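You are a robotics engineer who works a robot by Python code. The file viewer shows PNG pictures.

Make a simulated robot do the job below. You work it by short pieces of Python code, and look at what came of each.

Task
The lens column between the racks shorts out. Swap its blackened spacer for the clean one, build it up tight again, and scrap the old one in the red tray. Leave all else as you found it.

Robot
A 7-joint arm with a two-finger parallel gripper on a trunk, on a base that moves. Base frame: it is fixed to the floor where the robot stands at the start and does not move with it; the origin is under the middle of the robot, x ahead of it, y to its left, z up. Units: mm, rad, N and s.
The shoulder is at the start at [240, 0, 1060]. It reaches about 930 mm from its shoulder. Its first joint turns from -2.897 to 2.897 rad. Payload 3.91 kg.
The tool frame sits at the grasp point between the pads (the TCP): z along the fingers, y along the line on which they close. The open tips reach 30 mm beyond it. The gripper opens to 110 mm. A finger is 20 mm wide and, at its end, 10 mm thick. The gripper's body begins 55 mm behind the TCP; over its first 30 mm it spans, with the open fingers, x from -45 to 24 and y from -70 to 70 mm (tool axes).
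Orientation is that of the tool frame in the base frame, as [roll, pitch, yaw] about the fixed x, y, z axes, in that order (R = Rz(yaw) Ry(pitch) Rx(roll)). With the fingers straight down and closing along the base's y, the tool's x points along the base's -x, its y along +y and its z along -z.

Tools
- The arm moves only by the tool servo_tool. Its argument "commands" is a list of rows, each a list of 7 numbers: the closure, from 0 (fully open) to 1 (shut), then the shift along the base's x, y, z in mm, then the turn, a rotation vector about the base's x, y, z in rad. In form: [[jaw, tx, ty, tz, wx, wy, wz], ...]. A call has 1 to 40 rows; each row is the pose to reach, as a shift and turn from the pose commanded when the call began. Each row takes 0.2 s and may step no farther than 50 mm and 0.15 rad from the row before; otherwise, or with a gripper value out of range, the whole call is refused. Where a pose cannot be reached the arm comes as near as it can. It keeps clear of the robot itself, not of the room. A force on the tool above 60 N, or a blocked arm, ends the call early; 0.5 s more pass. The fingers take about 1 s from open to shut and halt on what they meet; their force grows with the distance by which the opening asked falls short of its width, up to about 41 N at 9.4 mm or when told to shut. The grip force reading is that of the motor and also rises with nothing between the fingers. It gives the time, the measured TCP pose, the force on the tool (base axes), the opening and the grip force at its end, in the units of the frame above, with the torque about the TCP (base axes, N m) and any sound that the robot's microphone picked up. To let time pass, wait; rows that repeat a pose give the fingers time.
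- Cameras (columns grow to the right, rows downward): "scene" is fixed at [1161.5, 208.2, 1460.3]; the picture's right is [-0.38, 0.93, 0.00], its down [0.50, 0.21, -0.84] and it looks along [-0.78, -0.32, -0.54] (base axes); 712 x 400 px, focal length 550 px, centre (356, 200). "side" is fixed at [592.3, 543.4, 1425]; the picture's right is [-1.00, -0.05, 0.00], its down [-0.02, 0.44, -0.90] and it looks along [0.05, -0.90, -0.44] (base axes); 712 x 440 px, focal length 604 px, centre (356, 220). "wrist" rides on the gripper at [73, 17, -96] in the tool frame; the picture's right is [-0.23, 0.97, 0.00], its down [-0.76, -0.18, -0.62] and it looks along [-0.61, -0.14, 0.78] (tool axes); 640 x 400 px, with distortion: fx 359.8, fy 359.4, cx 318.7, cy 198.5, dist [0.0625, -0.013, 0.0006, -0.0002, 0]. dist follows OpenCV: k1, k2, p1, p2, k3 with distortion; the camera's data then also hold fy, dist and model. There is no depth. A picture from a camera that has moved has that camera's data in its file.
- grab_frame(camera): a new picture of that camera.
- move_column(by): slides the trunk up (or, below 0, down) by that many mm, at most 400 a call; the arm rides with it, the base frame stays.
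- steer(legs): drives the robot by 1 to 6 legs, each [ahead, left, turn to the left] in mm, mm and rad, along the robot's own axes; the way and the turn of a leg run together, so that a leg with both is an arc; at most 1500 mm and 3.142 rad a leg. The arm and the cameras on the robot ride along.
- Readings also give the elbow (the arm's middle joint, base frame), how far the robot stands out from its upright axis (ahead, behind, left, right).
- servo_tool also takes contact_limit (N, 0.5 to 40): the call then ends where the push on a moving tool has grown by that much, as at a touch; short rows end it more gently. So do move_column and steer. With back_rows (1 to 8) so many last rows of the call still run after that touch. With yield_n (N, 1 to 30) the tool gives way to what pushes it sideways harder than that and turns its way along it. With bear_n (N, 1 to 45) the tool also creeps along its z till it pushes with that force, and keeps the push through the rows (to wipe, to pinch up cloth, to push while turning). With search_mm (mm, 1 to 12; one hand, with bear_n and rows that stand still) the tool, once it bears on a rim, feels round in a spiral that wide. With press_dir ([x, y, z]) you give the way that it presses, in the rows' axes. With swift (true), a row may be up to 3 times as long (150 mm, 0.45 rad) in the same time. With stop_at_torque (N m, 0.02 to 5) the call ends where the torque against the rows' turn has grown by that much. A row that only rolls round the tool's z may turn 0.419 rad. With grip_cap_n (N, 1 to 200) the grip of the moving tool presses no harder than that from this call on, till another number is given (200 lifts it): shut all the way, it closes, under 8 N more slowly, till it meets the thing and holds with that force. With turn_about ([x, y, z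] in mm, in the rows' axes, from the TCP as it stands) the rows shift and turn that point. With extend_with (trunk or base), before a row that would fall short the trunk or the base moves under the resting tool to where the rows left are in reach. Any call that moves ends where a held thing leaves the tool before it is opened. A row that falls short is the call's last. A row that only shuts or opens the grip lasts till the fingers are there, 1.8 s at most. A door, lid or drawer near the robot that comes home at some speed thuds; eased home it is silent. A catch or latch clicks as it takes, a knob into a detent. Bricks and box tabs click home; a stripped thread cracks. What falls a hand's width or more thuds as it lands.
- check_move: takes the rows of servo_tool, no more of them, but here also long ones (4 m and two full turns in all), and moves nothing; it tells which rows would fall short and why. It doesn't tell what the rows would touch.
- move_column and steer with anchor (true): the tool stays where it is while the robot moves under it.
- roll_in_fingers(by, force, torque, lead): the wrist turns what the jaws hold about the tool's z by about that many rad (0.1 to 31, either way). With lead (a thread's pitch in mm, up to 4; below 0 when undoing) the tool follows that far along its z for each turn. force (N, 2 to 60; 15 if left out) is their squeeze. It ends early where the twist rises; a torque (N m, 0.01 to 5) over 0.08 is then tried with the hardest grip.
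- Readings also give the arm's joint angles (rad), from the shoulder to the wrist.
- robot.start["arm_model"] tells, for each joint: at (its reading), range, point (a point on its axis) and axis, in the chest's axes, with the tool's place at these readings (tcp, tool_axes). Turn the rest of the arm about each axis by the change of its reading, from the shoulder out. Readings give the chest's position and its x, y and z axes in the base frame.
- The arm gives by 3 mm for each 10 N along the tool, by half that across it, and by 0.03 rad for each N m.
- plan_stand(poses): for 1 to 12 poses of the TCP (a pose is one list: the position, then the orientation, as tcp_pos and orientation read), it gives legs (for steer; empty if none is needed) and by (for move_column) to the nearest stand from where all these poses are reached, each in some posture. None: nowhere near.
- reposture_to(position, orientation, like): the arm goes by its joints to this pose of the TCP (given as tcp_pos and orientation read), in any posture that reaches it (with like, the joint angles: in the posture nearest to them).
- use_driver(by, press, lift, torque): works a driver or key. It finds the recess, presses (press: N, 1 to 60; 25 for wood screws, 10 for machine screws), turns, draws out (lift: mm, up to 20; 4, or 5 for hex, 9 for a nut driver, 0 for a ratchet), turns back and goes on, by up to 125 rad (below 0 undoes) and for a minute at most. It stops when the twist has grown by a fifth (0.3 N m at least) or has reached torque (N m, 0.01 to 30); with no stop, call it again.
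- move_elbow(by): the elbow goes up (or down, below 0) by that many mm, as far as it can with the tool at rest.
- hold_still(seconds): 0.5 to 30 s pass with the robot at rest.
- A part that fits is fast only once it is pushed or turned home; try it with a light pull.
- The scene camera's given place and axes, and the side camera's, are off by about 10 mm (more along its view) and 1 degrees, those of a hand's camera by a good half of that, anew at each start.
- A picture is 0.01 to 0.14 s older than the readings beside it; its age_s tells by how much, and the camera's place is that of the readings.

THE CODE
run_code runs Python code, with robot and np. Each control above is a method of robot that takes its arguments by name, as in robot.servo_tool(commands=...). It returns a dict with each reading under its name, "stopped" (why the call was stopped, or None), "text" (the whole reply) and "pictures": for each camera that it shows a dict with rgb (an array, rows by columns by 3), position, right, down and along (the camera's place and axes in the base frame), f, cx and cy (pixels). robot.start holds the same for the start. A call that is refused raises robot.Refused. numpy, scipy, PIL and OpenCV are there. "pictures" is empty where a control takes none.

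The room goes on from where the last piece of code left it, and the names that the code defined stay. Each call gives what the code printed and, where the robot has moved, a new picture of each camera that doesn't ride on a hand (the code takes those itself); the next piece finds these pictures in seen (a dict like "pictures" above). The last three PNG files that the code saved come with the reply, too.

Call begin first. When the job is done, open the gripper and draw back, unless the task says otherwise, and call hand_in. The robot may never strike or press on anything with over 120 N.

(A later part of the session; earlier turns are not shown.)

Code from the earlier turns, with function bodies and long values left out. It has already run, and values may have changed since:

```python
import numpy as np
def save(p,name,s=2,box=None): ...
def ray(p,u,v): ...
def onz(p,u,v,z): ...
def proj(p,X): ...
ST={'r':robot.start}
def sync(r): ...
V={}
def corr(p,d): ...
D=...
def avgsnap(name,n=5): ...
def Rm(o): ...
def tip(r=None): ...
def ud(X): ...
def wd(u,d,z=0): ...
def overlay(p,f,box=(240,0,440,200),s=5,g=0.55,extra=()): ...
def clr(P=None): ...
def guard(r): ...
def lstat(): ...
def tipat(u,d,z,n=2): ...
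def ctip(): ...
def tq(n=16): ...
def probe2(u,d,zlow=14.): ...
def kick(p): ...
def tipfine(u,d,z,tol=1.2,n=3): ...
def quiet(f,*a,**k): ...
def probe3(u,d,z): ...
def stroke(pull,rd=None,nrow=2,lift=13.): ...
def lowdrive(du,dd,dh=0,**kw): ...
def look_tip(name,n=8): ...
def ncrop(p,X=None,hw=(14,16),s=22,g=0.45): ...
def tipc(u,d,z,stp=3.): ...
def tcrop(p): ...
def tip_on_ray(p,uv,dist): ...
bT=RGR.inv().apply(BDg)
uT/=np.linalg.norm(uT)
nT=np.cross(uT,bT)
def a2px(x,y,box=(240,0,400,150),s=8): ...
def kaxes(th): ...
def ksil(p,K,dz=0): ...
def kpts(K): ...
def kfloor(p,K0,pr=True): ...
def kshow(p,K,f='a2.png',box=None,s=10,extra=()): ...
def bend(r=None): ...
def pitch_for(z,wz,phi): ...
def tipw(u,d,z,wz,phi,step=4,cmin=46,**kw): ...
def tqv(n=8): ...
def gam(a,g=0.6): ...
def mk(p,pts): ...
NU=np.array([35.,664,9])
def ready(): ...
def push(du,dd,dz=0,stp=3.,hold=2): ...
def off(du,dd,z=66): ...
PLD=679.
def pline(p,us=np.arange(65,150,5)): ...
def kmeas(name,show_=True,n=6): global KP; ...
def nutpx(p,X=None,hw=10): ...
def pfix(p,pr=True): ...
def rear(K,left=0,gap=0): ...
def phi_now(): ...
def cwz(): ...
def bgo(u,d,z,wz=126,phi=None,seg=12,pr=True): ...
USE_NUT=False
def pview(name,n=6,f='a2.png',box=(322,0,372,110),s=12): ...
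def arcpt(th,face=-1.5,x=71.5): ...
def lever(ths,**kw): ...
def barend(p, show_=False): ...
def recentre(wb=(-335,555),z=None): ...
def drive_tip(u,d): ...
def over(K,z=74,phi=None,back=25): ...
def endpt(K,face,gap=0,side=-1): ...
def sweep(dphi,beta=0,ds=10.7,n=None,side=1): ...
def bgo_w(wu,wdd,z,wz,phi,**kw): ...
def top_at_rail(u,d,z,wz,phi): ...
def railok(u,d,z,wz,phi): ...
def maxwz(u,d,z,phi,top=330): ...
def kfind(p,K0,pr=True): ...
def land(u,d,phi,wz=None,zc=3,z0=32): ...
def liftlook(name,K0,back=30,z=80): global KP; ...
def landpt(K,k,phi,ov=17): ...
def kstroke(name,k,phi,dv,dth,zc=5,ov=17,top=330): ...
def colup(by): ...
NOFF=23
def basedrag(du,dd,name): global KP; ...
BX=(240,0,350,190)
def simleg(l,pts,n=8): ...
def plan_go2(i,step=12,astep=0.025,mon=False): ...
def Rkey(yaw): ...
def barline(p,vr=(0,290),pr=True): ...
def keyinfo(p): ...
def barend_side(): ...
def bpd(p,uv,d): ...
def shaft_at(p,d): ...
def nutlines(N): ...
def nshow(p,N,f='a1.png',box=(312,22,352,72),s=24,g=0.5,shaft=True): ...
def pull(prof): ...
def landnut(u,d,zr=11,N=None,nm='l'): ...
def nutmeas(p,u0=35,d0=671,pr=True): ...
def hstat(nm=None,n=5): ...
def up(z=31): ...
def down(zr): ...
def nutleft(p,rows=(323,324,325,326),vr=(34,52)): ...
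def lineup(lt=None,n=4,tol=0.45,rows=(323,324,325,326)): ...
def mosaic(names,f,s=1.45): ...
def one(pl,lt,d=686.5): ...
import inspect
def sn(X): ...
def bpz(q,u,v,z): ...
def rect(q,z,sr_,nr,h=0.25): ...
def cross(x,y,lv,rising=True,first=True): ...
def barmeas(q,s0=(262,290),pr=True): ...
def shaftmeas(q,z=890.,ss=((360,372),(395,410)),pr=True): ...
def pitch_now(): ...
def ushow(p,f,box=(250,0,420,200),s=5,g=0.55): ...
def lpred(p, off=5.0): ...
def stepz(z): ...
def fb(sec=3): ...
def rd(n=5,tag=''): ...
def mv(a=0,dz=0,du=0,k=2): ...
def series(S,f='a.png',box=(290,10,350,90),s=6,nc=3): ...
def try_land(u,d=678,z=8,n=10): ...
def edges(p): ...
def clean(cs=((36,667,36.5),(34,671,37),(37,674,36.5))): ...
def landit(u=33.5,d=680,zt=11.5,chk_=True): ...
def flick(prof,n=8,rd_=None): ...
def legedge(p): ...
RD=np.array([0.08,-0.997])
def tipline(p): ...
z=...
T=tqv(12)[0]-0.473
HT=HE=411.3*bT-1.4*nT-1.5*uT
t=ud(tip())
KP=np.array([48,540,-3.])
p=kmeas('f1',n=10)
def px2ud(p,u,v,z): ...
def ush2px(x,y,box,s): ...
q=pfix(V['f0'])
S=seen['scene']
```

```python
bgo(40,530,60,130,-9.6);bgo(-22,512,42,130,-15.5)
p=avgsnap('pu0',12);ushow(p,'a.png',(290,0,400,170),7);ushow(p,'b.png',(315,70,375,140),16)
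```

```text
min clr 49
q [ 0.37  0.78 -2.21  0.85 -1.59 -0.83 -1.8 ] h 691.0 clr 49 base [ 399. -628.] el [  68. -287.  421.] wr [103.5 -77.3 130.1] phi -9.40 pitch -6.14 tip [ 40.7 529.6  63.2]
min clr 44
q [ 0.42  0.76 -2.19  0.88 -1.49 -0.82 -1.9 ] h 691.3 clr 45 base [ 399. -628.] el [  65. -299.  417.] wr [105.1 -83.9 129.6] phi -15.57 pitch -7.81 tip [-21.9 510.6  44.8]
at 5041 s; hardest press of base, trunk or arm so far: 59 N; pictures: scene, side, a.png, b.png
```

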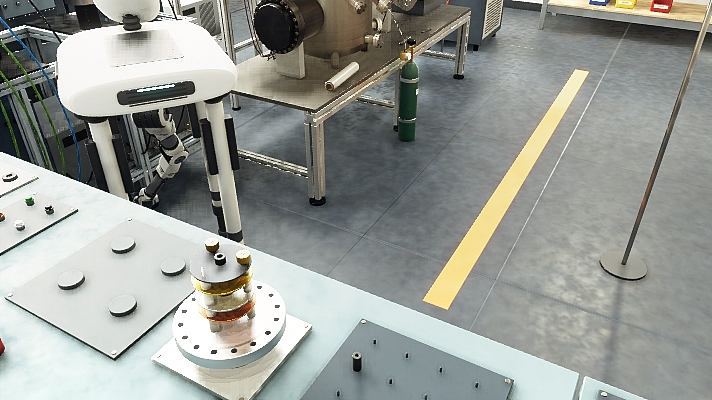

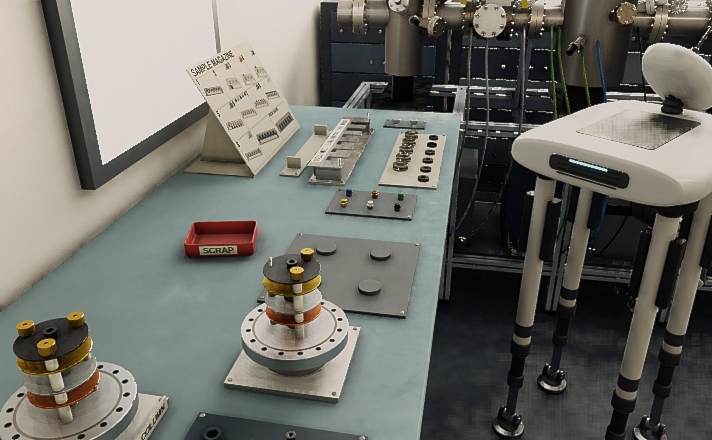

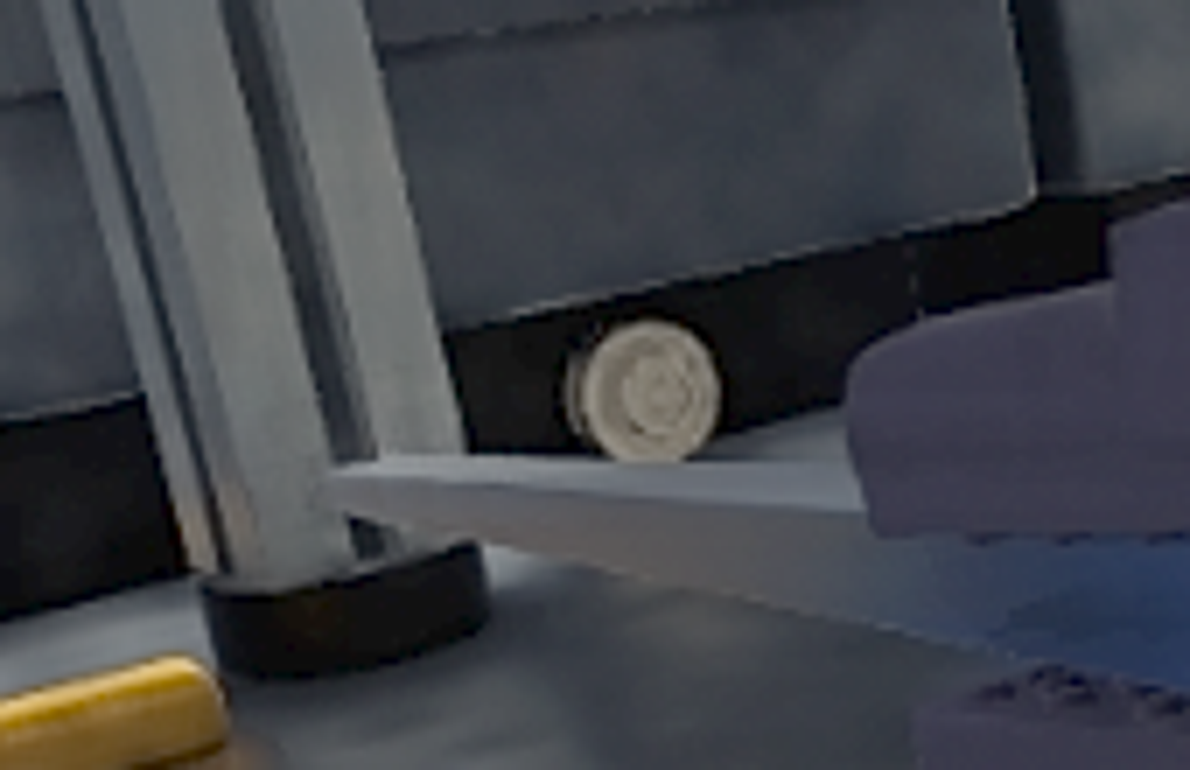

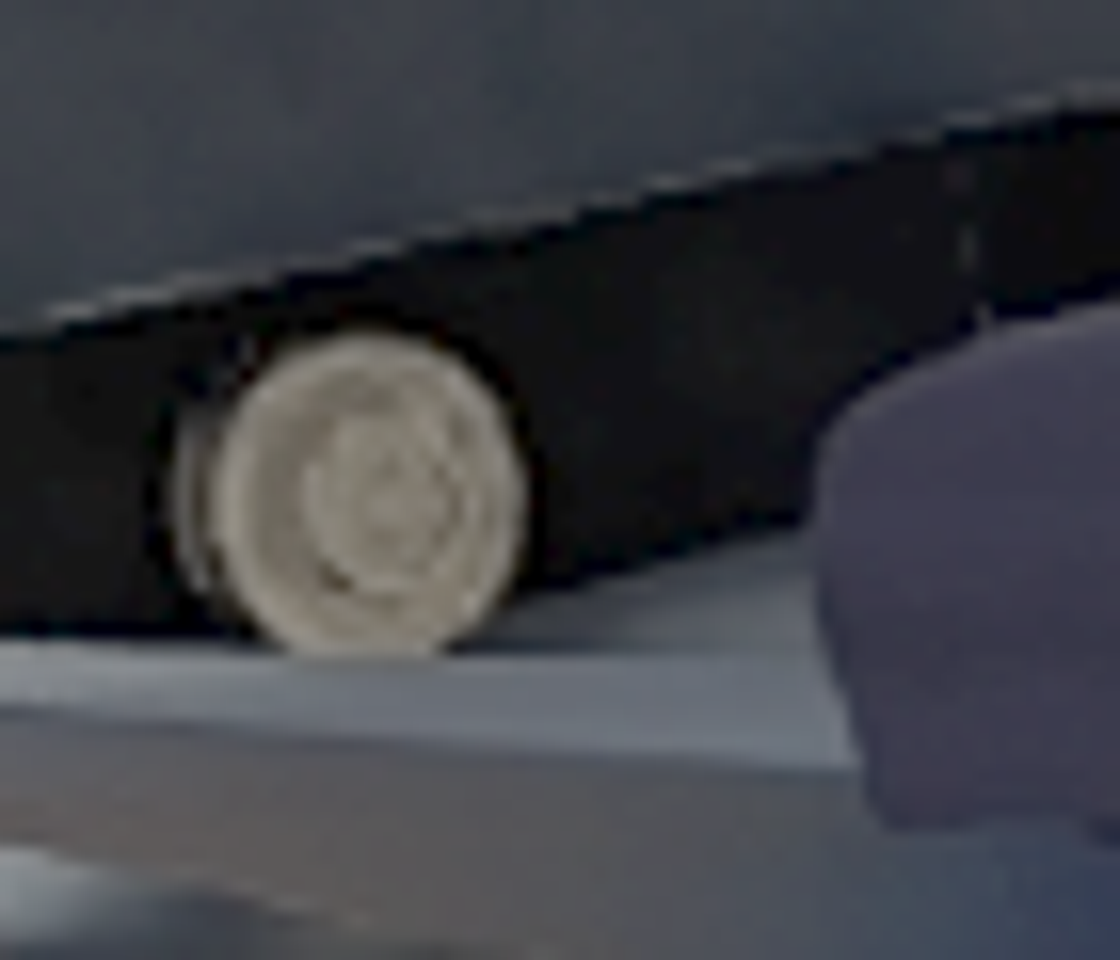

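```python
NOFF=0
bgo(40,525,60,130,-9.6);r=robot.move_elbow(by=12.);ST['r']=r;guard(r);lstat()
def barcorners(p):
    R=Rm(p['ori']);return [p['tcp']+R.apply(HE+a*nT+b*uT) for a in(7,-7) for b in(4,-4)]
p=kmeas('f2',show_=False,n=8);q=corr(V['f2'],D*0)
overlay(p,'a.png',(285,5,350,110),s=12,extra=[(X,(255,0,0)) for X in barcorners(p)]+[(kpts(KP)[k],(0,255,255)) for k in('tip','L','R')]+[(wd(-34+26.5*np.cos(a),575+26.5*np.sin(a),0),(0,255,0)) for a in np.radians(np.arange(-180,50,30))])
print(px2ud(pfix(V['pu0'],pr=False),*ush2px(372,503,(315,70,375,140),16),20))
```

```text
min clr 45
q [ 0.39  0.79 -2.23  0.87 -1.57 -0.84 -1.82] h 691.3 clr 49 base [ 399. -628.] el [  64. -291.  422.] wr [104.3 -81.7 128.6] phi -9.88 pitch -5.93 tip [ 36.4 524.8  63.7]
q [ 0.32  0.84 -2.33  0.87 -1.43 -0.91 -1.82] h 691.8 clr 59 base [ 399. -628.] el [  63. -274.  432.] wr [105.1 -81.2 129.2] phi -9.99 pitch -6.11 tip [ 36.1 525.   62.4]
   plinth line off by 0.10 px (13), nut sideways 0.00
key handle [ 52.1 536.3  -3.2] res 0.26 grow -0.75 shaft angle -7.9 (contrast 28.2)
   KP [ 52.1 536.3  -7.9] key tip [ 32.7 675.9] L [ 93.7 542.1] R [ 10.5 530.5]
[-157.8  665.4   20. ]
at 5048 s; hardest press of base, trunk or arm so far: 59 N; pictures: scene, side, a.png
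```

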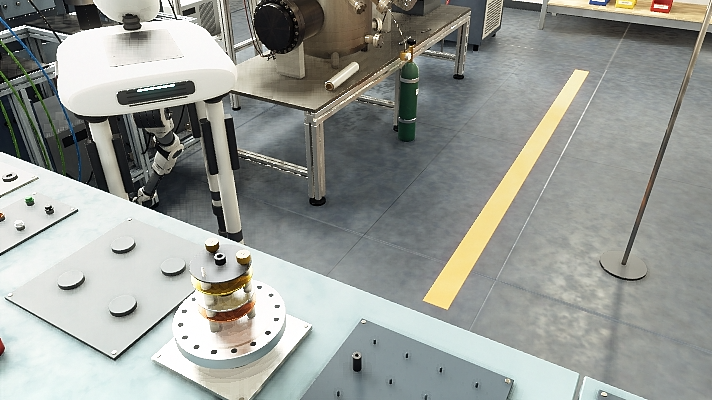

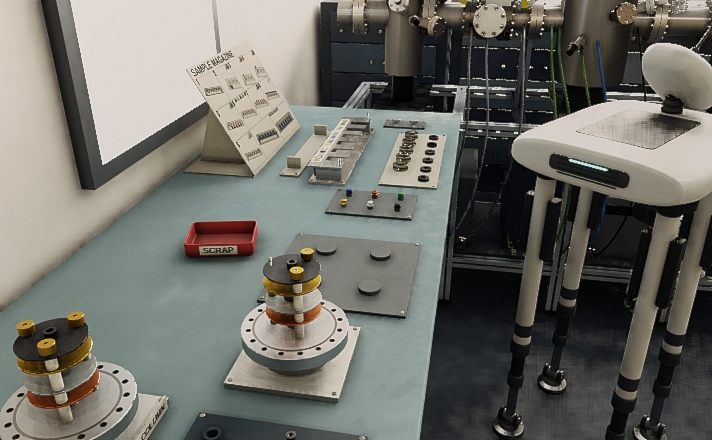

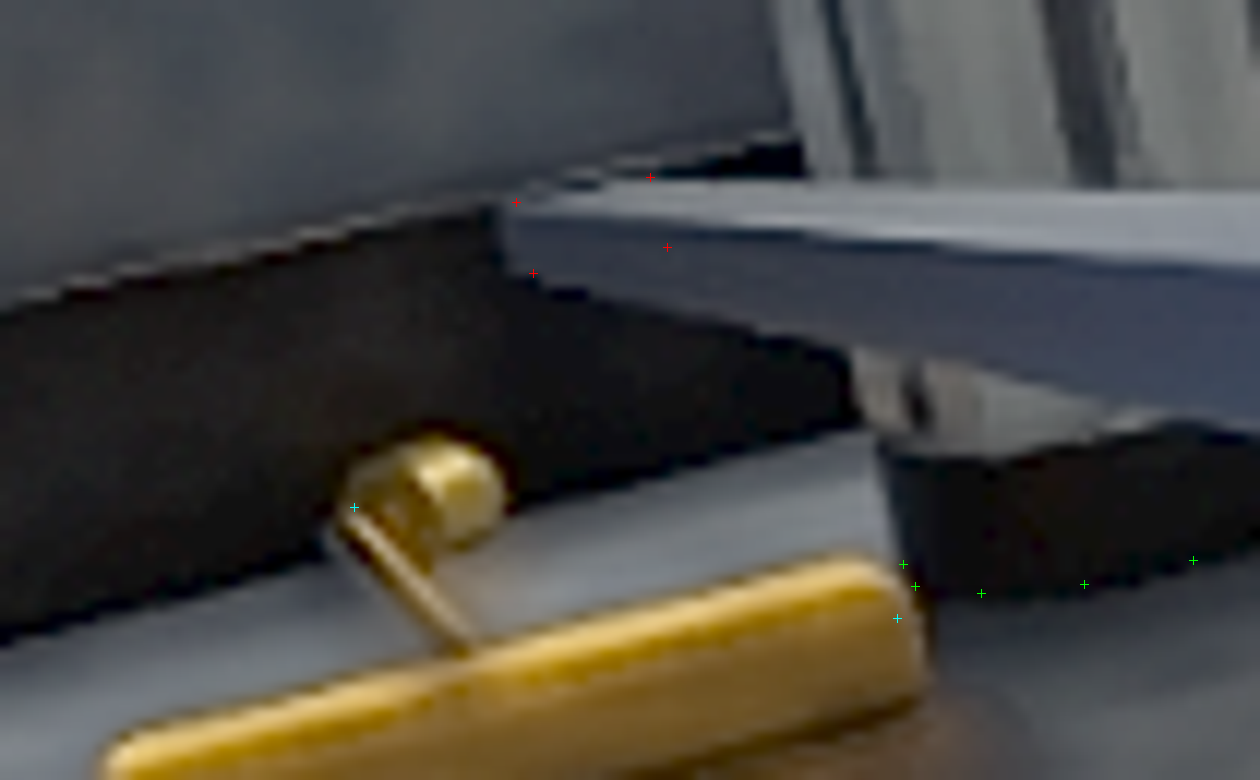

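```python
HT=HE=411.3*bT+0.3*nT-1.5*uT
def lowat(u,d,z=9,phi=None,wz=127,z0=34):
    phi=phi_now() if phi is None else phi
    bgo(u,d,z0,wz,phi,seg=25,pr=False);t=quiet(tipfine,u,d,z0-4,1.5,2)
    mv(0,z+2-ctip()[2],k=5)
    for i in range(4):
        if ud(tip())[2]<z+1.5: break
        mv(0,-2)
    print('down at',ud(tip()).round(1),tqv(2),'clr %.0f'%clr())
def lookk(K0,name,z=62,back=(0,0),box=(280,0,350,130),s=10,extra=()):
    global KP
    if back!=(0,0): quiet(push,*back)
    c=ctip();quiet(tipc,c[0],c[1],30);d=c[1]
    while not railok(c[0],d,z,cwz(),phi_now()): d-=4
    quiet(tipc,c[0],d,z,5);KP=np.array(K0,float);p=kmeas(name,show_=False,n=8)
    P_=kpts(KP);uv=np.array([proj(p,x) for x in(P_['tip'],P_['L'],P_['R'],wd(*NU))]);lo=np.maximum(uv.min(0)-[16,16],0).astype(int);hi=(uv.max(0)+[16,16]).astype(int)
    s=int(min(16,1500/(hi[1]-lo[1])));overlay(p,'a.png',(lo[0],lo[1],hi[0],hi[1]),s=s,extra=[(P_[k],(0,255,255)) for k in('tip','L','R')]+[(wd(*NU),(255,0,0))]+list(extra));lstat();return p
NU=np.array([27,668,9.])
lowat(-8,536,9,-11)
push(45,0,stp=4)
p=lookk((88,536,-10),'f3',back=(-5,0))
```

```text
down at [ -8.6 536.3   8.1] [ 0.25 -0.03  0.57] clr 54
bar end [ 35.5 536.3   7.8] clr 49

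Traceback (most recent call last):
  File "code527", line 15, in lookk
    quiet(tipc,c[0],d,z,5);KP=np.array(K0,float);p=kmeas(name,show_=False,n=8)
    ~~~~~^^^^^^^^^^^^^^^^^
  File "code270", line 13, in quiet
    with contextlib.redirect_stdout(b): return f(*a,**k)
                                               ~^^^^^^^^
  File "code291", line 3, in tipc
    return tiprows([tuple(e*(i+1)/k) for i in range(k)]+[tuple(e)]*2,cmin=44.5)
  File "code261", line 8, in tiprows
    if clr(P)<cmin: raise Halt('clearance %.0f'%clr(P))
                    ^^^^^^^^^^^^^^^^^^^^^^^^^^^^^^^^^^^
Halt: clearance 44
at 5062 s; hardest press of base, trunk or arm so far: 59 N; pictures: scene, side
```

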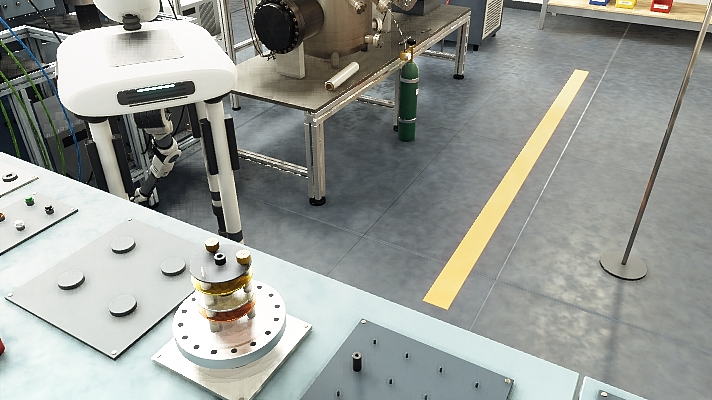

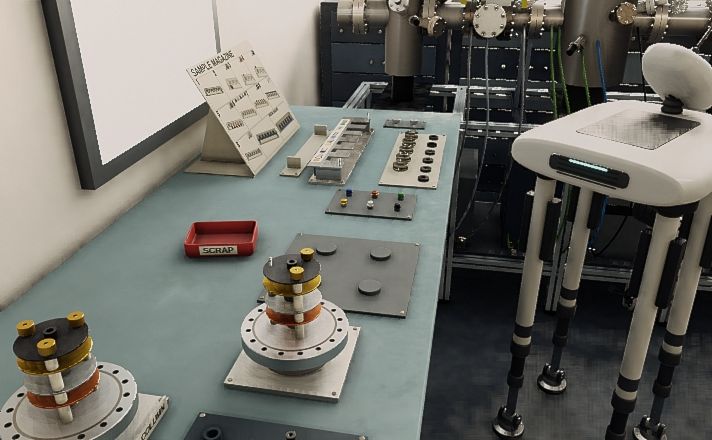

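```python
def elb(target=58,thr=53):
    c=clr()
    if c<thr:
        r=robot.move_elbow(by=float(min(16,1.1*(target-c))));ST['r']=r;guard(r)
    return clr()
_lookk=lookk
def lookk(K0,name,z=62,back=(0,0),extra=(),f='a.png'):
    global KP
    if back!=(0,0): quiet(push,*back)
    c=ctip()
    if c[2]<29: quiet(tipc,c[0],c[1],30)
    elb();d=c[1]
    while not railok(c[0],d,z,cwz(),phi_now()): d-=4
    quiet(tipc,c[0],d,z,5);KP=np.array(K0,float);p=kmeas(name,show_=False,n=8)
    P_=kpts(KP);uv=np.array([proj(p,x) for x in(P_['tip'],P_['L'],P_['R'],wd(*NU))]);lo=np.maximum(uv.min(0)-[16,16],0).astype(int);hi=(uv.max(0)+[16,16]).astype(int)
    s=int(min(16,1500/(hi[1]-lo[1])));overlay(p,f,(lo[0],lo[1],hi[0],hi[1]),s=s,extra=[(P_[k],(0,255,255)) for k in('tip','L','R')]+[(wd(*NU),(255,0,0))]+list(extra));lstat();return p
lstat();elb();lstat()
bgo(75,536,34,127,-4,seg=25)
p=lookk((88,536,-10),'f3')
```

```text
q [ 0.3   0.78 -2.2   0.79 -1.51 -0.8  -1.8 ] h 691.3 clr 50 base [ 399. -628.] el [  80. -274.  421.] wr [109.4 -64.4 127.2] phi -11.02 pitch -8.91 tip [ 32.  536.8  30.7]
q [ 0.28  0.79 -2.22  0.78 -1.48 -0.82 -1.79] h 692.3 clr 52 base [ 399. -628.] el [  80. -270.  423.] wr [109.5 -64.7 126.8] phi -11.02 pitch -8.85 tip [ 32.1 536.7  30.9]
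min clr 52
q [ 0.32  0.8  -2.23  0.74 -1.72 -0.81 -1.61] h 691.9 clr 53 base [ 399. -628.] el [  73. -276.  424.] wr [ 79.2 -71.3 127.3] phi -4.20 pitch -8.46 tip [ 73.7 535.6  35.6]
   plinth line off by 0.45 px (17), nut sideways 0.00
key handle [ 84.9 541.8 -11.7] res 0.20 grow -0.35 shaft angle -11.7 (contrast 12.2)
   KP [ 84.9 541.8 -11.7] key tip [ 56.2 679.9] L [126.  550.4] R [ 43.8 533.3]
q [ 0.62  0.81 -2.36  1.03 -1.78 -0.85 -1.77] h 693.2 clr 47 base [ 399. -628.] el [  30. -341.  426.] wr [  79.1 -143.4  127.6] phi -4.36 pitch -5.80 tip [ 71.6 467.1  64.3]
at 5074 s; hardest press of base, trunk or arm so far: 59 N; pictures: scene, side, a.png
```

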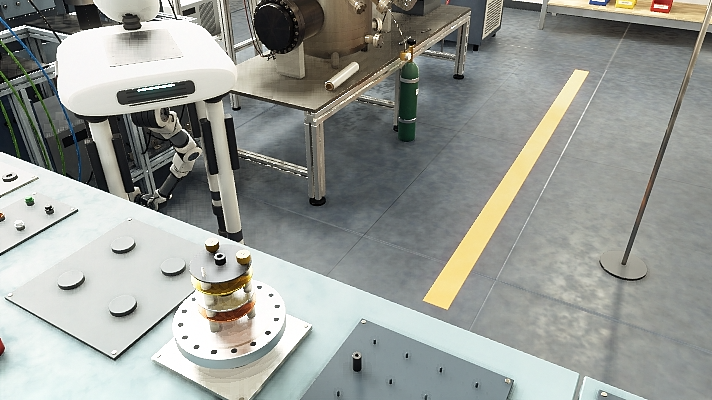

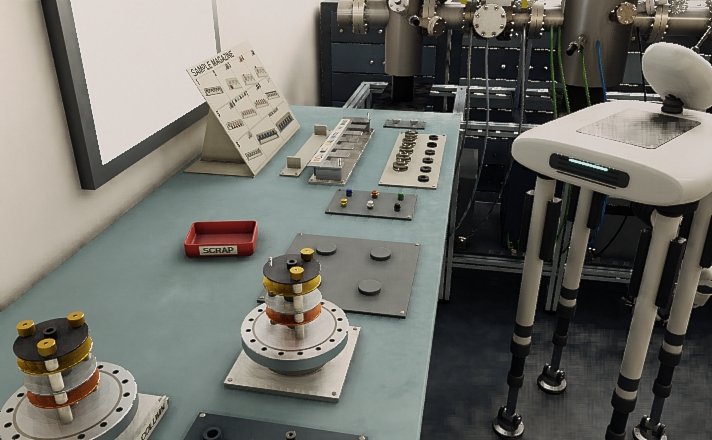

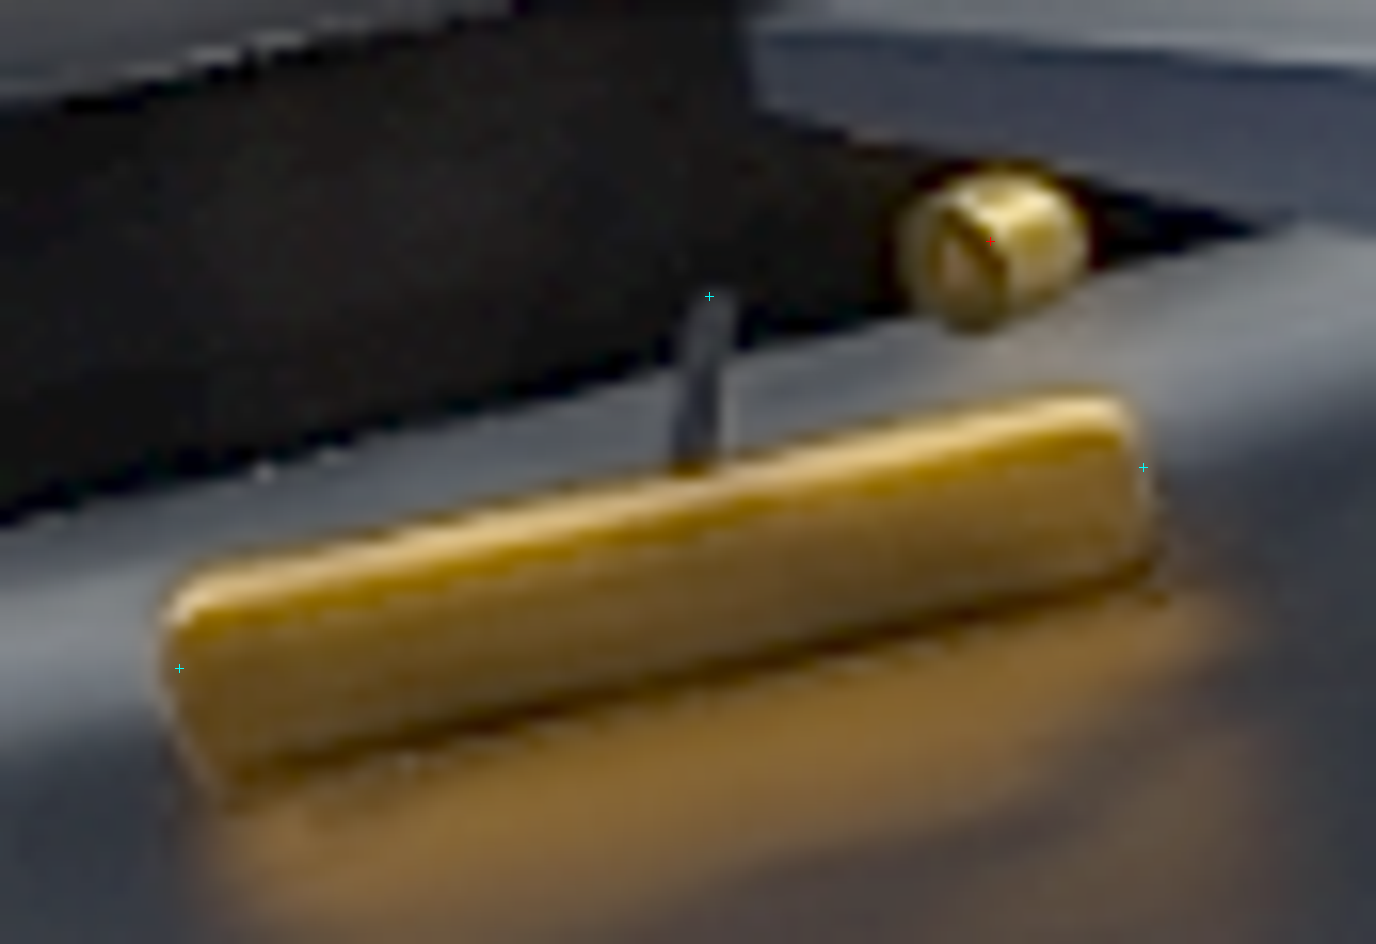

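```python
def lookk(K0,name,z=52,back=(0,0),extra=(),f='a.png',to=None):
    global KP
    if back!=(0,0): quiet(push,*back)
    c=ctip()
    if c[2]<29: quiet(tipc,c[0],c[1],30)
    elb();c=ctip();u,d=(c[0],min(c[1],545)) if to is None else to[:2]
    bgo(u,d,z,124,None if to is None or len(to)<3 else to[2],seg=20,pr=False);elb();KP=np.array(K0,float);p=kmeas(name,show_=False,n=8)
    P_=kpts(KP);uv=np.array([proj(p,x) for x in(P_['tip'],P_['L'],P_['R'],wd(*NU))]);lo=np.maximum(uv.min(0)-[16,16],0).astype(int);hi=(uv.max(0)+[16,16]).astype(int)
    s=int(min(16,1500/(hi[1]-lo[1])));overlay(p,f,(lo[0],lo[1],hi[0],hi[1]),s=s,extra=[(P_[k],(0,255,255)) for k in('tip','L','R')]+[(wd(*NU),(255,0,0))]+list(extra));lstat();return p
elb();bgo(40,520,40,126,-5,seg=20);elb()
lowat(26,546,9,-5);elb()
push(30,3,stp=4);elb();push(28,4,stp=4);print(tqv(2))
p=lookk((128,555,-25),'f4',back=(-5,0),to=(75,535))
```

```text
min clr 47
q [ 0.39  0.8  -2.25  0.74 -1.78 -0.83 -1.57] h 691.1 clr 51 base [ 399. -628.] el [  62. -289.  424.] wr [ 53.7 -87.6 124.4] phi -5.07 pitch -7.61 tip [ 38.9 520.5  41.9]
down at [ 26.1 547.7  10.4] [ 0.247  0.    -0.473] clr 51
bar end [ 54.2 551.2  11.1] clr 53
bar end [ 84.6 554.1  11.1] clr 51
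[ 0.237 -0.085  0.609]
   plinth line off by 0.69 px (15), nut sideways 0.00
key handle [119.7 531.1 -66.9] res 1.72 grow -1.05 shaft angle -58.7 (contrast 12.9)
   KP [119.7 531.1 -58.7] key tip [ -0.8 604.4] L [141.5 567. ] R [ 97.9 495.2]
q [ 0.3   0.8  -2.27  0.76 -1.63 -0.86 -1.66] h 692.5 clr 55 base [ 399. -628.] el [  73. -273.  426.] wr [ 90.4 -73.9 124.2] phi -5.15 pitch -6.55 tip [ 74.5 535.6  52.9]
at 5099 s; hardest press of base, trunk or arm so far: 59 N; pictures: scene, side, a.png
```

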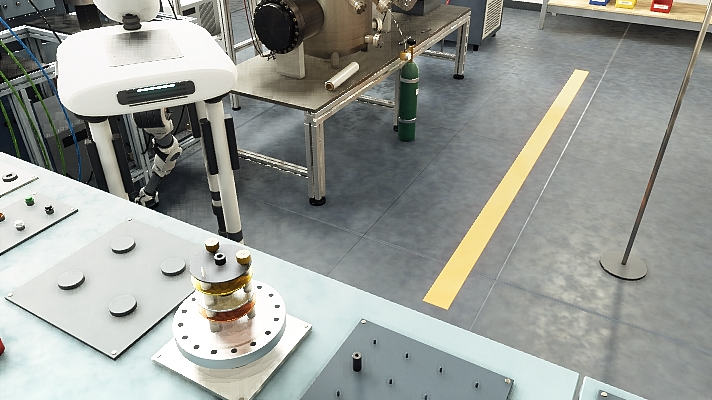

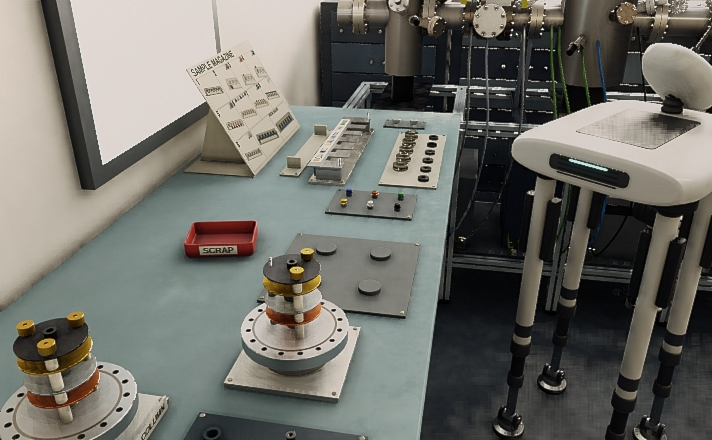

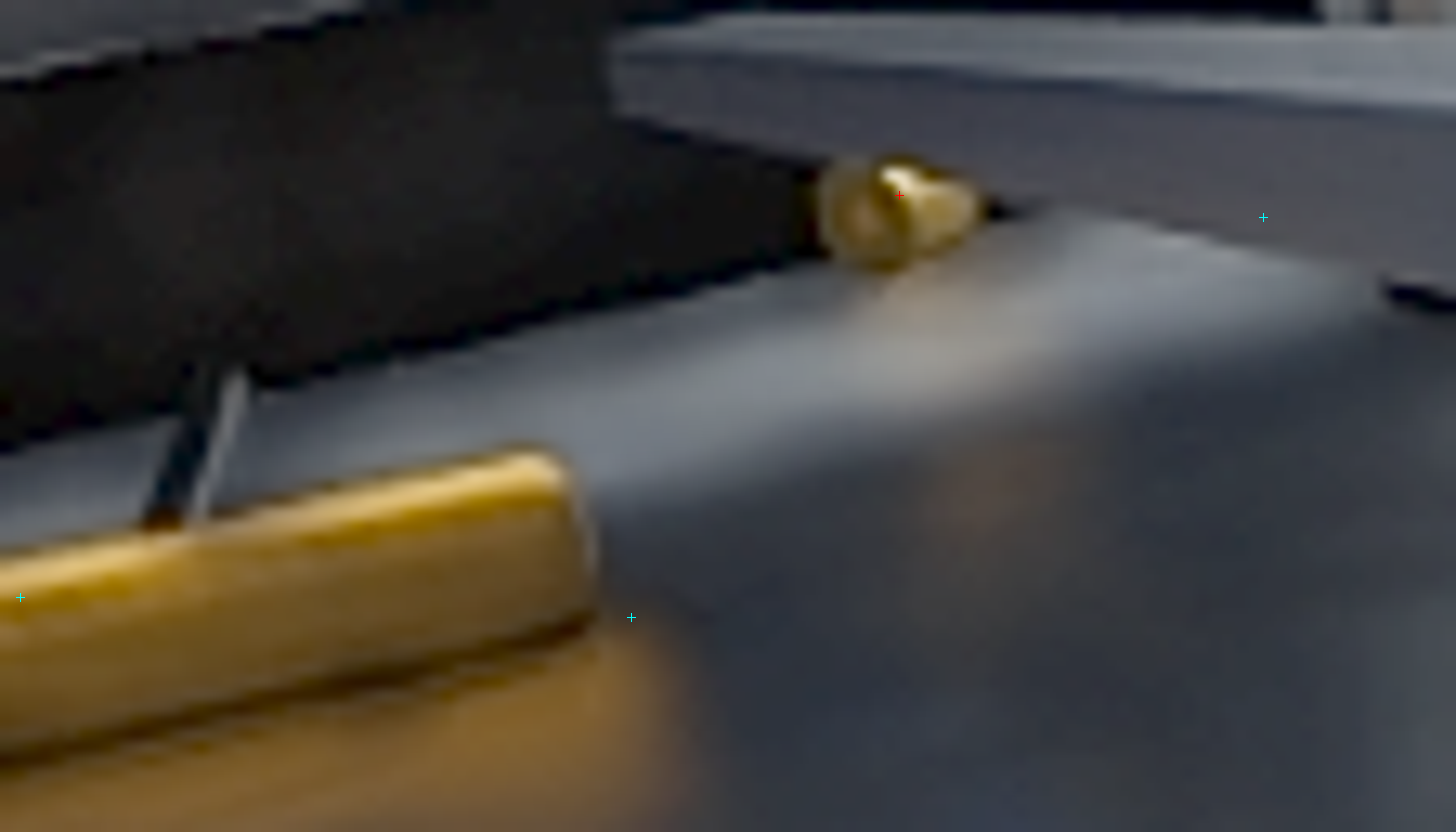

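```python
p=lookk((136,540,-13),'f5',z=56,to=(140,530,0))
```

```text
plinth line off by 1.01 px (14), nut sideways 0.00
key handle [134.5 544.9 -15.5] res 0.23 grow -0.47 shaft angle -12.2 (contrast 4.6)
   KP [134.5 544.9 -12.2] key tip [104.6 682.7] L [175.5 553.7] R [ 93.4 536. ]
q [ 0.32  0.81 -2.29  0.82 -1.71 -0.87 -1.65] h 692.6 clr 55 base [ 399. -628.] el [  70. -277.  427.] wr [100.6 -78.5 124.4] phi -0.06 pitch -6.02 tip [138.9 530.6  58.7]
at 5103 s; hardest press of base, trunk or arm so far: 59 N; pictures: scene, side, a.png
```

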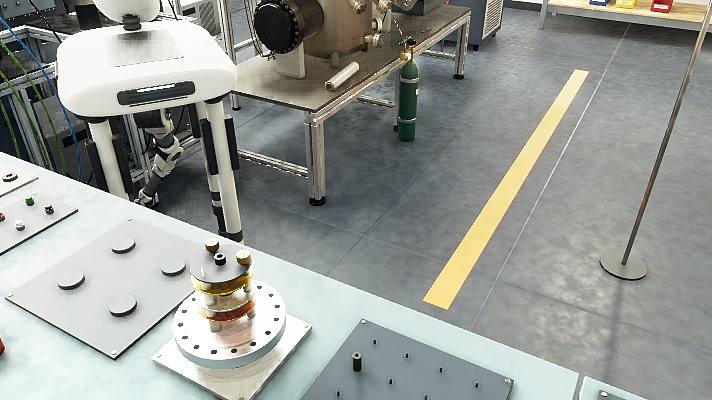

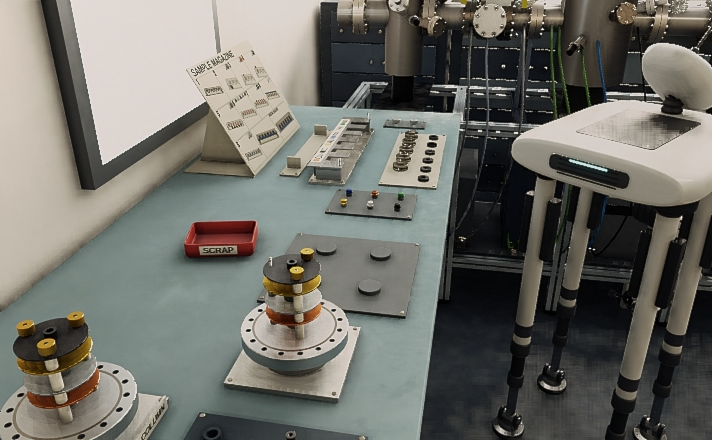

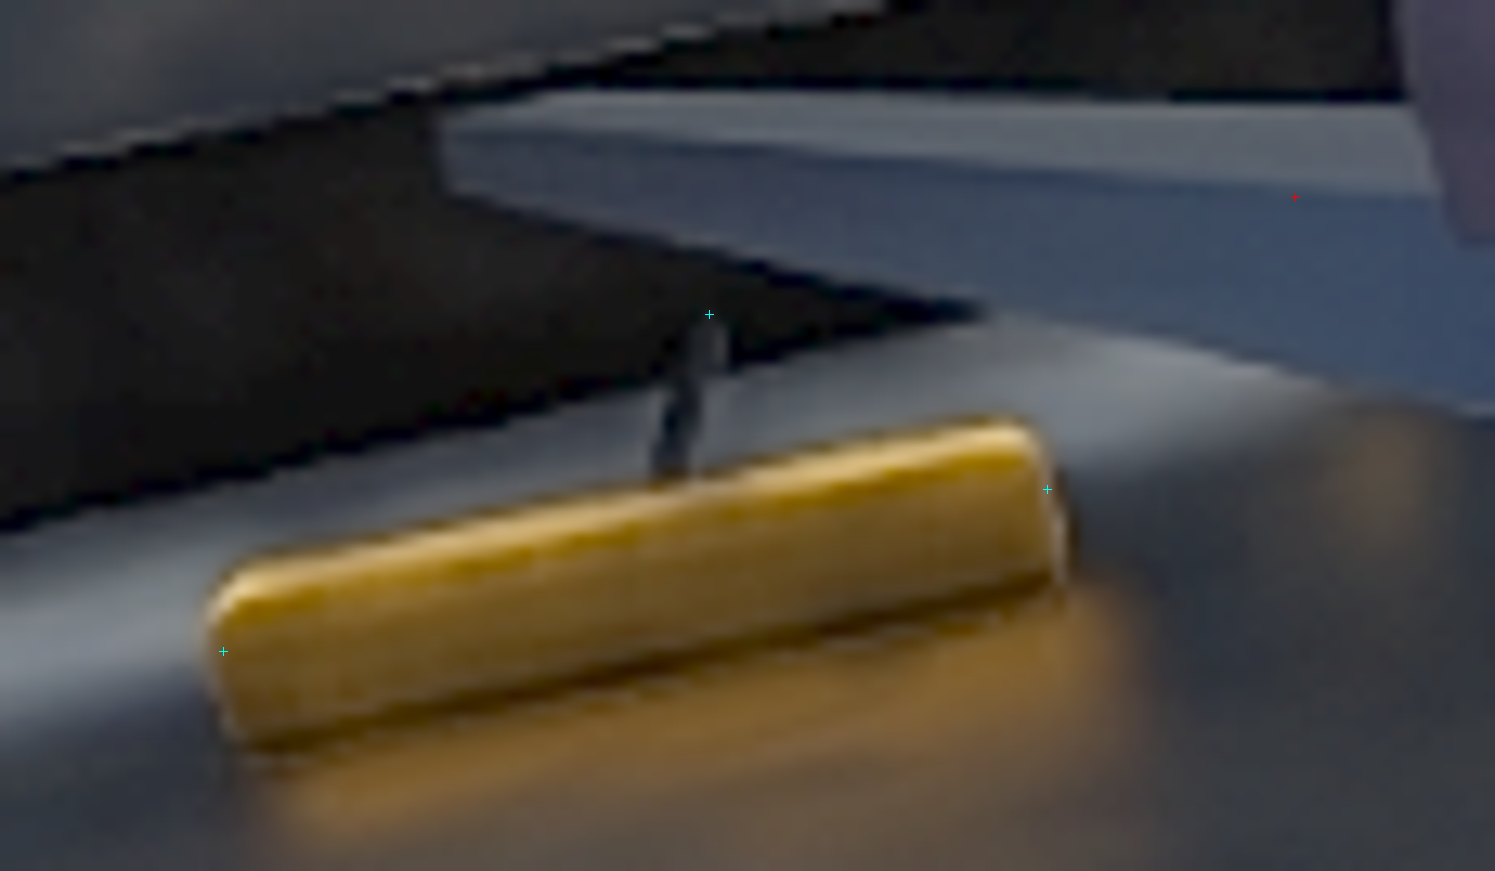

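```python
lowat(77,543,9,-4);elb()
push(30,0,stp=4);print(tqv(2));push(-5,0)
KP=np.array([156,543,-13.]);P_=kpts(KP);s_,n_=kaxes(KP[2]);X=ud(P_['c']-11*s_+32*n_);print('push point',X)
quiet(tipc,ctip()[0],ctip()[1],32);elb()
bgo(170,528,40,126,3,seg=20);elb()
p=lookk((156,543,-13),'f6',z=54,to=(165,528,2))
```

```text
down at [ 76.6 541.9   5.2] [0.26  0.015 0.118] clr 56
bar end [106.  544.6   5.8] clr 52
[ 0.239 -0.075  0.142]
bar end [101.9 543.9   6.3] clr 53
push point [189.65430367 539.48036303   8.        ]
min clr 53
q [ 0.32  0.82 -2.28  0.82 -1.78 -0.82 -1.6 ] h 691.9 clr 55 base [ 399. -628.] el [  68. -277.  428.] wr [ 99.  -75.8 126.6] phi 3.19 pitch -7.94 tip [171.5 527.6  40.5]
   plinth line off by 0.26 px (5), nut sideways 0.00
key handle [156.2 546.4 -13. ] res 0.18 grow -0.61 shaft angle -10.2 (contrast 1.5)
   KP [156.2 546.4 -10.2] key tip [131.1 685.1] L [197.5 553.8] R [114.8 538.9]
q [ 0.31  0.81 -2.29  0.82 -1.75 -0.85 -1.63] h 692.6 clr 54 base [ 399. -628.] el [  72. -275.  426.] wr [104.2 -78.9 125. ] phi 2.05 pitch -6.47 tip [164.9 527.9  54.4]
at 5130 s; hardest press of base, trunk or arm so far: 59 N; pictures: scene, side, a.png
```

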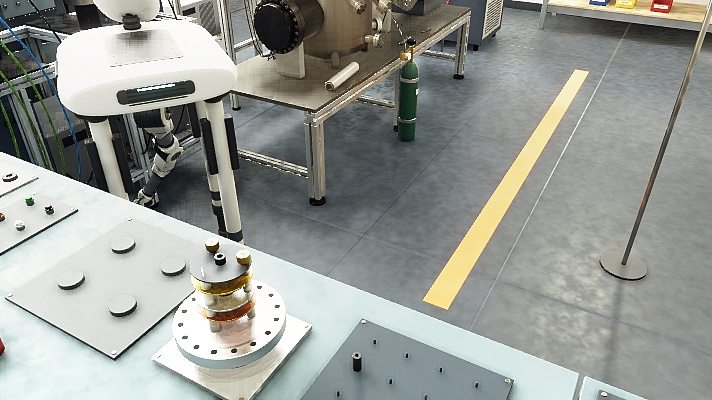

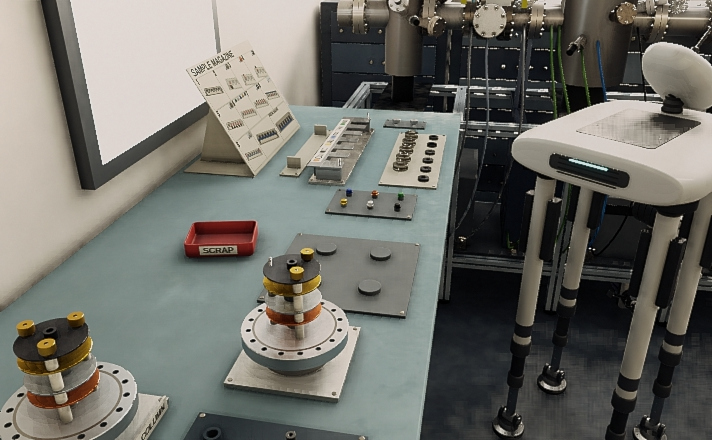

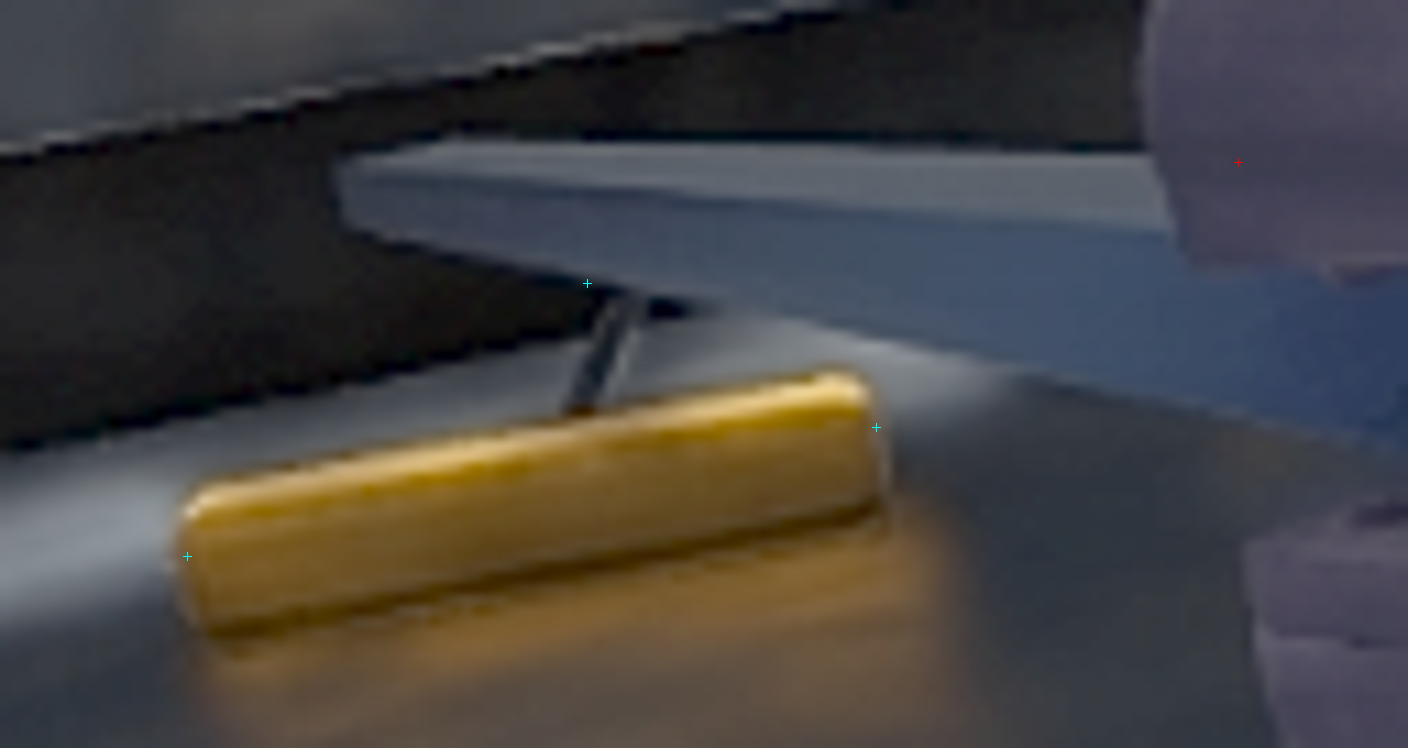

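```python
import inspect
lstat(); print(KP, RD)
```

```text
q [ 0.31  0.81 -2.29  0.82 -1.75 -0.85 -1.63] h 692.6 clr 54 base [ 399. -628.] el [  72. -275.  426.] wr [104.2 -78.9 125. ] phi 2.05 pitch -6.47 tip [164.9 527.9  54.4]
[156.16191196 546.36648398 -10.23234765] [ 0.08  -0.997]
at 5130 s; hardest press of base, trunk or arm so far: 59 N; pictures: none, as the robot has not moved
```

```python
elb();lowat(195,524,z=9,phi=4)
push(-1,14);print(tqv(1))
push(-3,18);print(tqv(1));elb()
p=lookk((153,553,-27),'pl1',back=(1,-12),to=(150,520,1))
```

```text
down at [193.7 522.6   8.3] [ 0.244 -0.01   1.02 ] clr 54
bar end [193.2 537.4   8.7] clr 55
[ 0.28   0.04  -0.316]
bar end [192.2 555.4   8. ] clr 54
[ 0.22  -0.01  -0.285]
   plinth line off by 0.02 px (10), nut sideways 0.00
key handle [152.4 565.4 -29.3] res 0.22 grow -1.24 shaft angle -26.3 (contrast 5.1)
   KP [152.4 565.4 -26.3] key tip [ 89.9 691.8] L [190. 584.] R [114.7 546.8]
q [ 0.35  0.81 -2.3   0.85 -1.73 -0.86 -1.66] h 692.7 clr 53 base [ 399. -628.] el [  65. -284.  427.] wr [101.6 -87.9 124.6] phi 0.69 pitch -6.37 tip [147.8 520.3  55.2]
at 5150 s; hardest press of base, trunk or arm so far: 59 N; pictures: scene, side, a.png
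```

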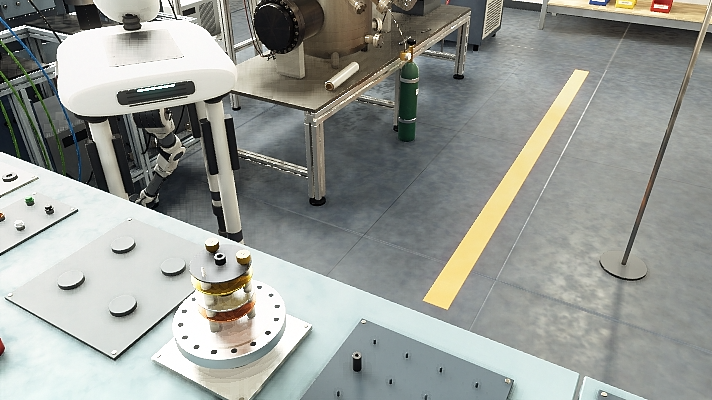

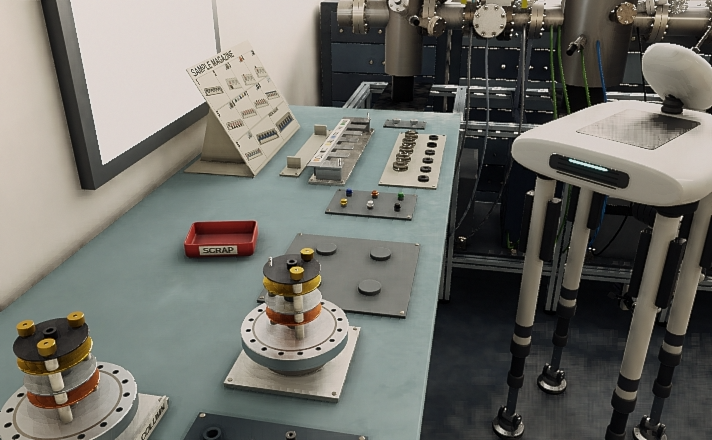

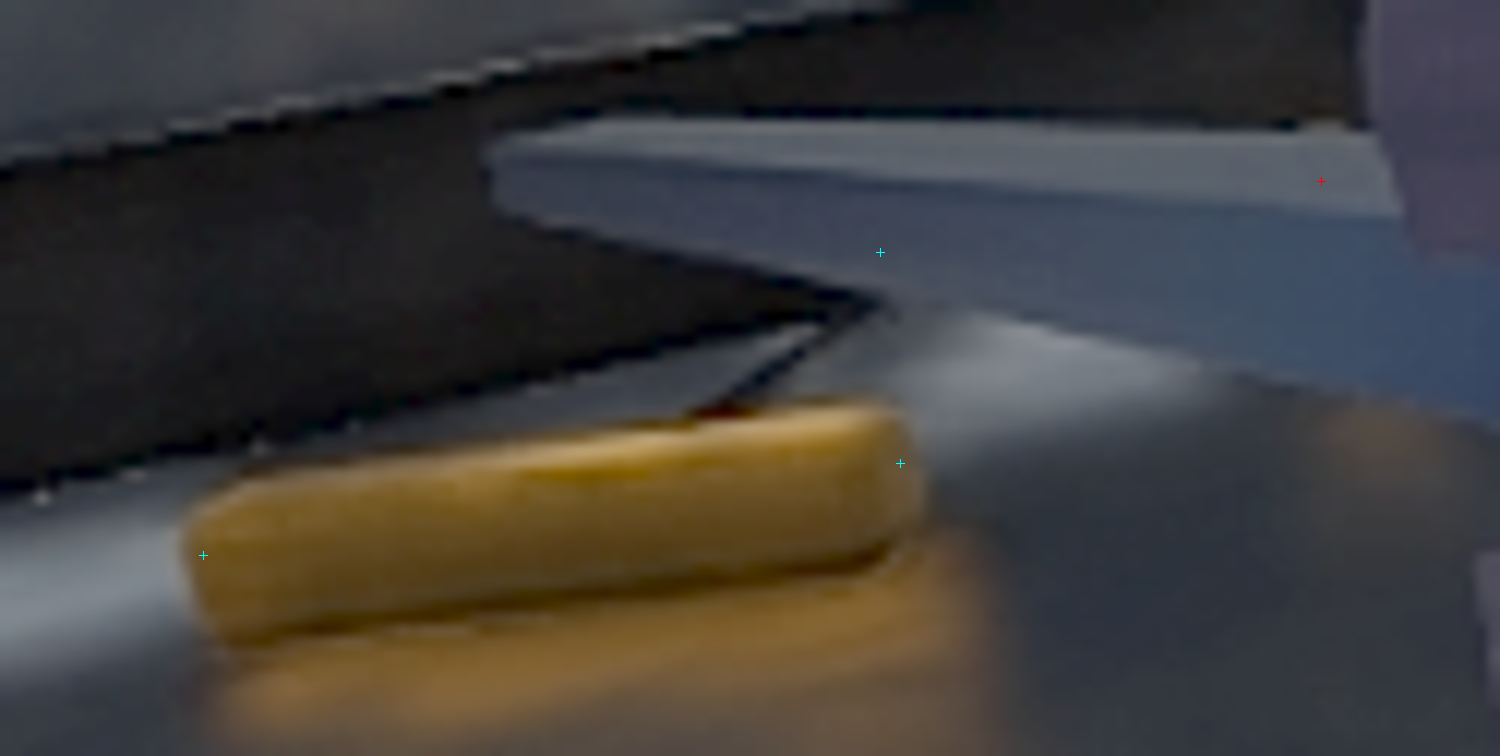

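```python
elb();lowat(192,540,z=9,phi=4)
push(-2,14);print(tqv(1))
push(-5,15);print(tqv(1));elb()
print(railok(150,510,80,124,1))
p=lookk((147,562,-39),'pl2',z=80,back=(3,-10),to=(150,510,1))
```

```text
down at [190.3 539.1  10.2] [ 0.246 -0.005  0.281] clr 55
bar end [190.4 553.7  11.5] clr 54
[0.27  0.02  1.049]
bar end [182.9 569.2  10.6] clr 52
[0.239 0.    0.989]
False
   plinth line off by 0.18 px (19), nut sideways 0.00
key handle [147.5 565.2 -43.9] res 0.28 grow -1.24 shaft angle -50.9 (contrast 5.2)
   KP [147.5 565.2 -50.9] key tip [ 38.1 654.2] L [174.  597.7] R [121.  532.6]
q [ 0.39  0.82 -2.35  0.9  -1.71 -0.92 -1.69] h 691.6 clr 55 base [ 399. -628.] el [  56. -289.  429.] wr [ 100.4 -101.   124.4] phi 1.04 pitch -4.01 tip [150.4 509.2  79.9]
at 5171 s; hardest press of base, trunk or arm so far: 59 N; pictures: scene, side, a.png
```

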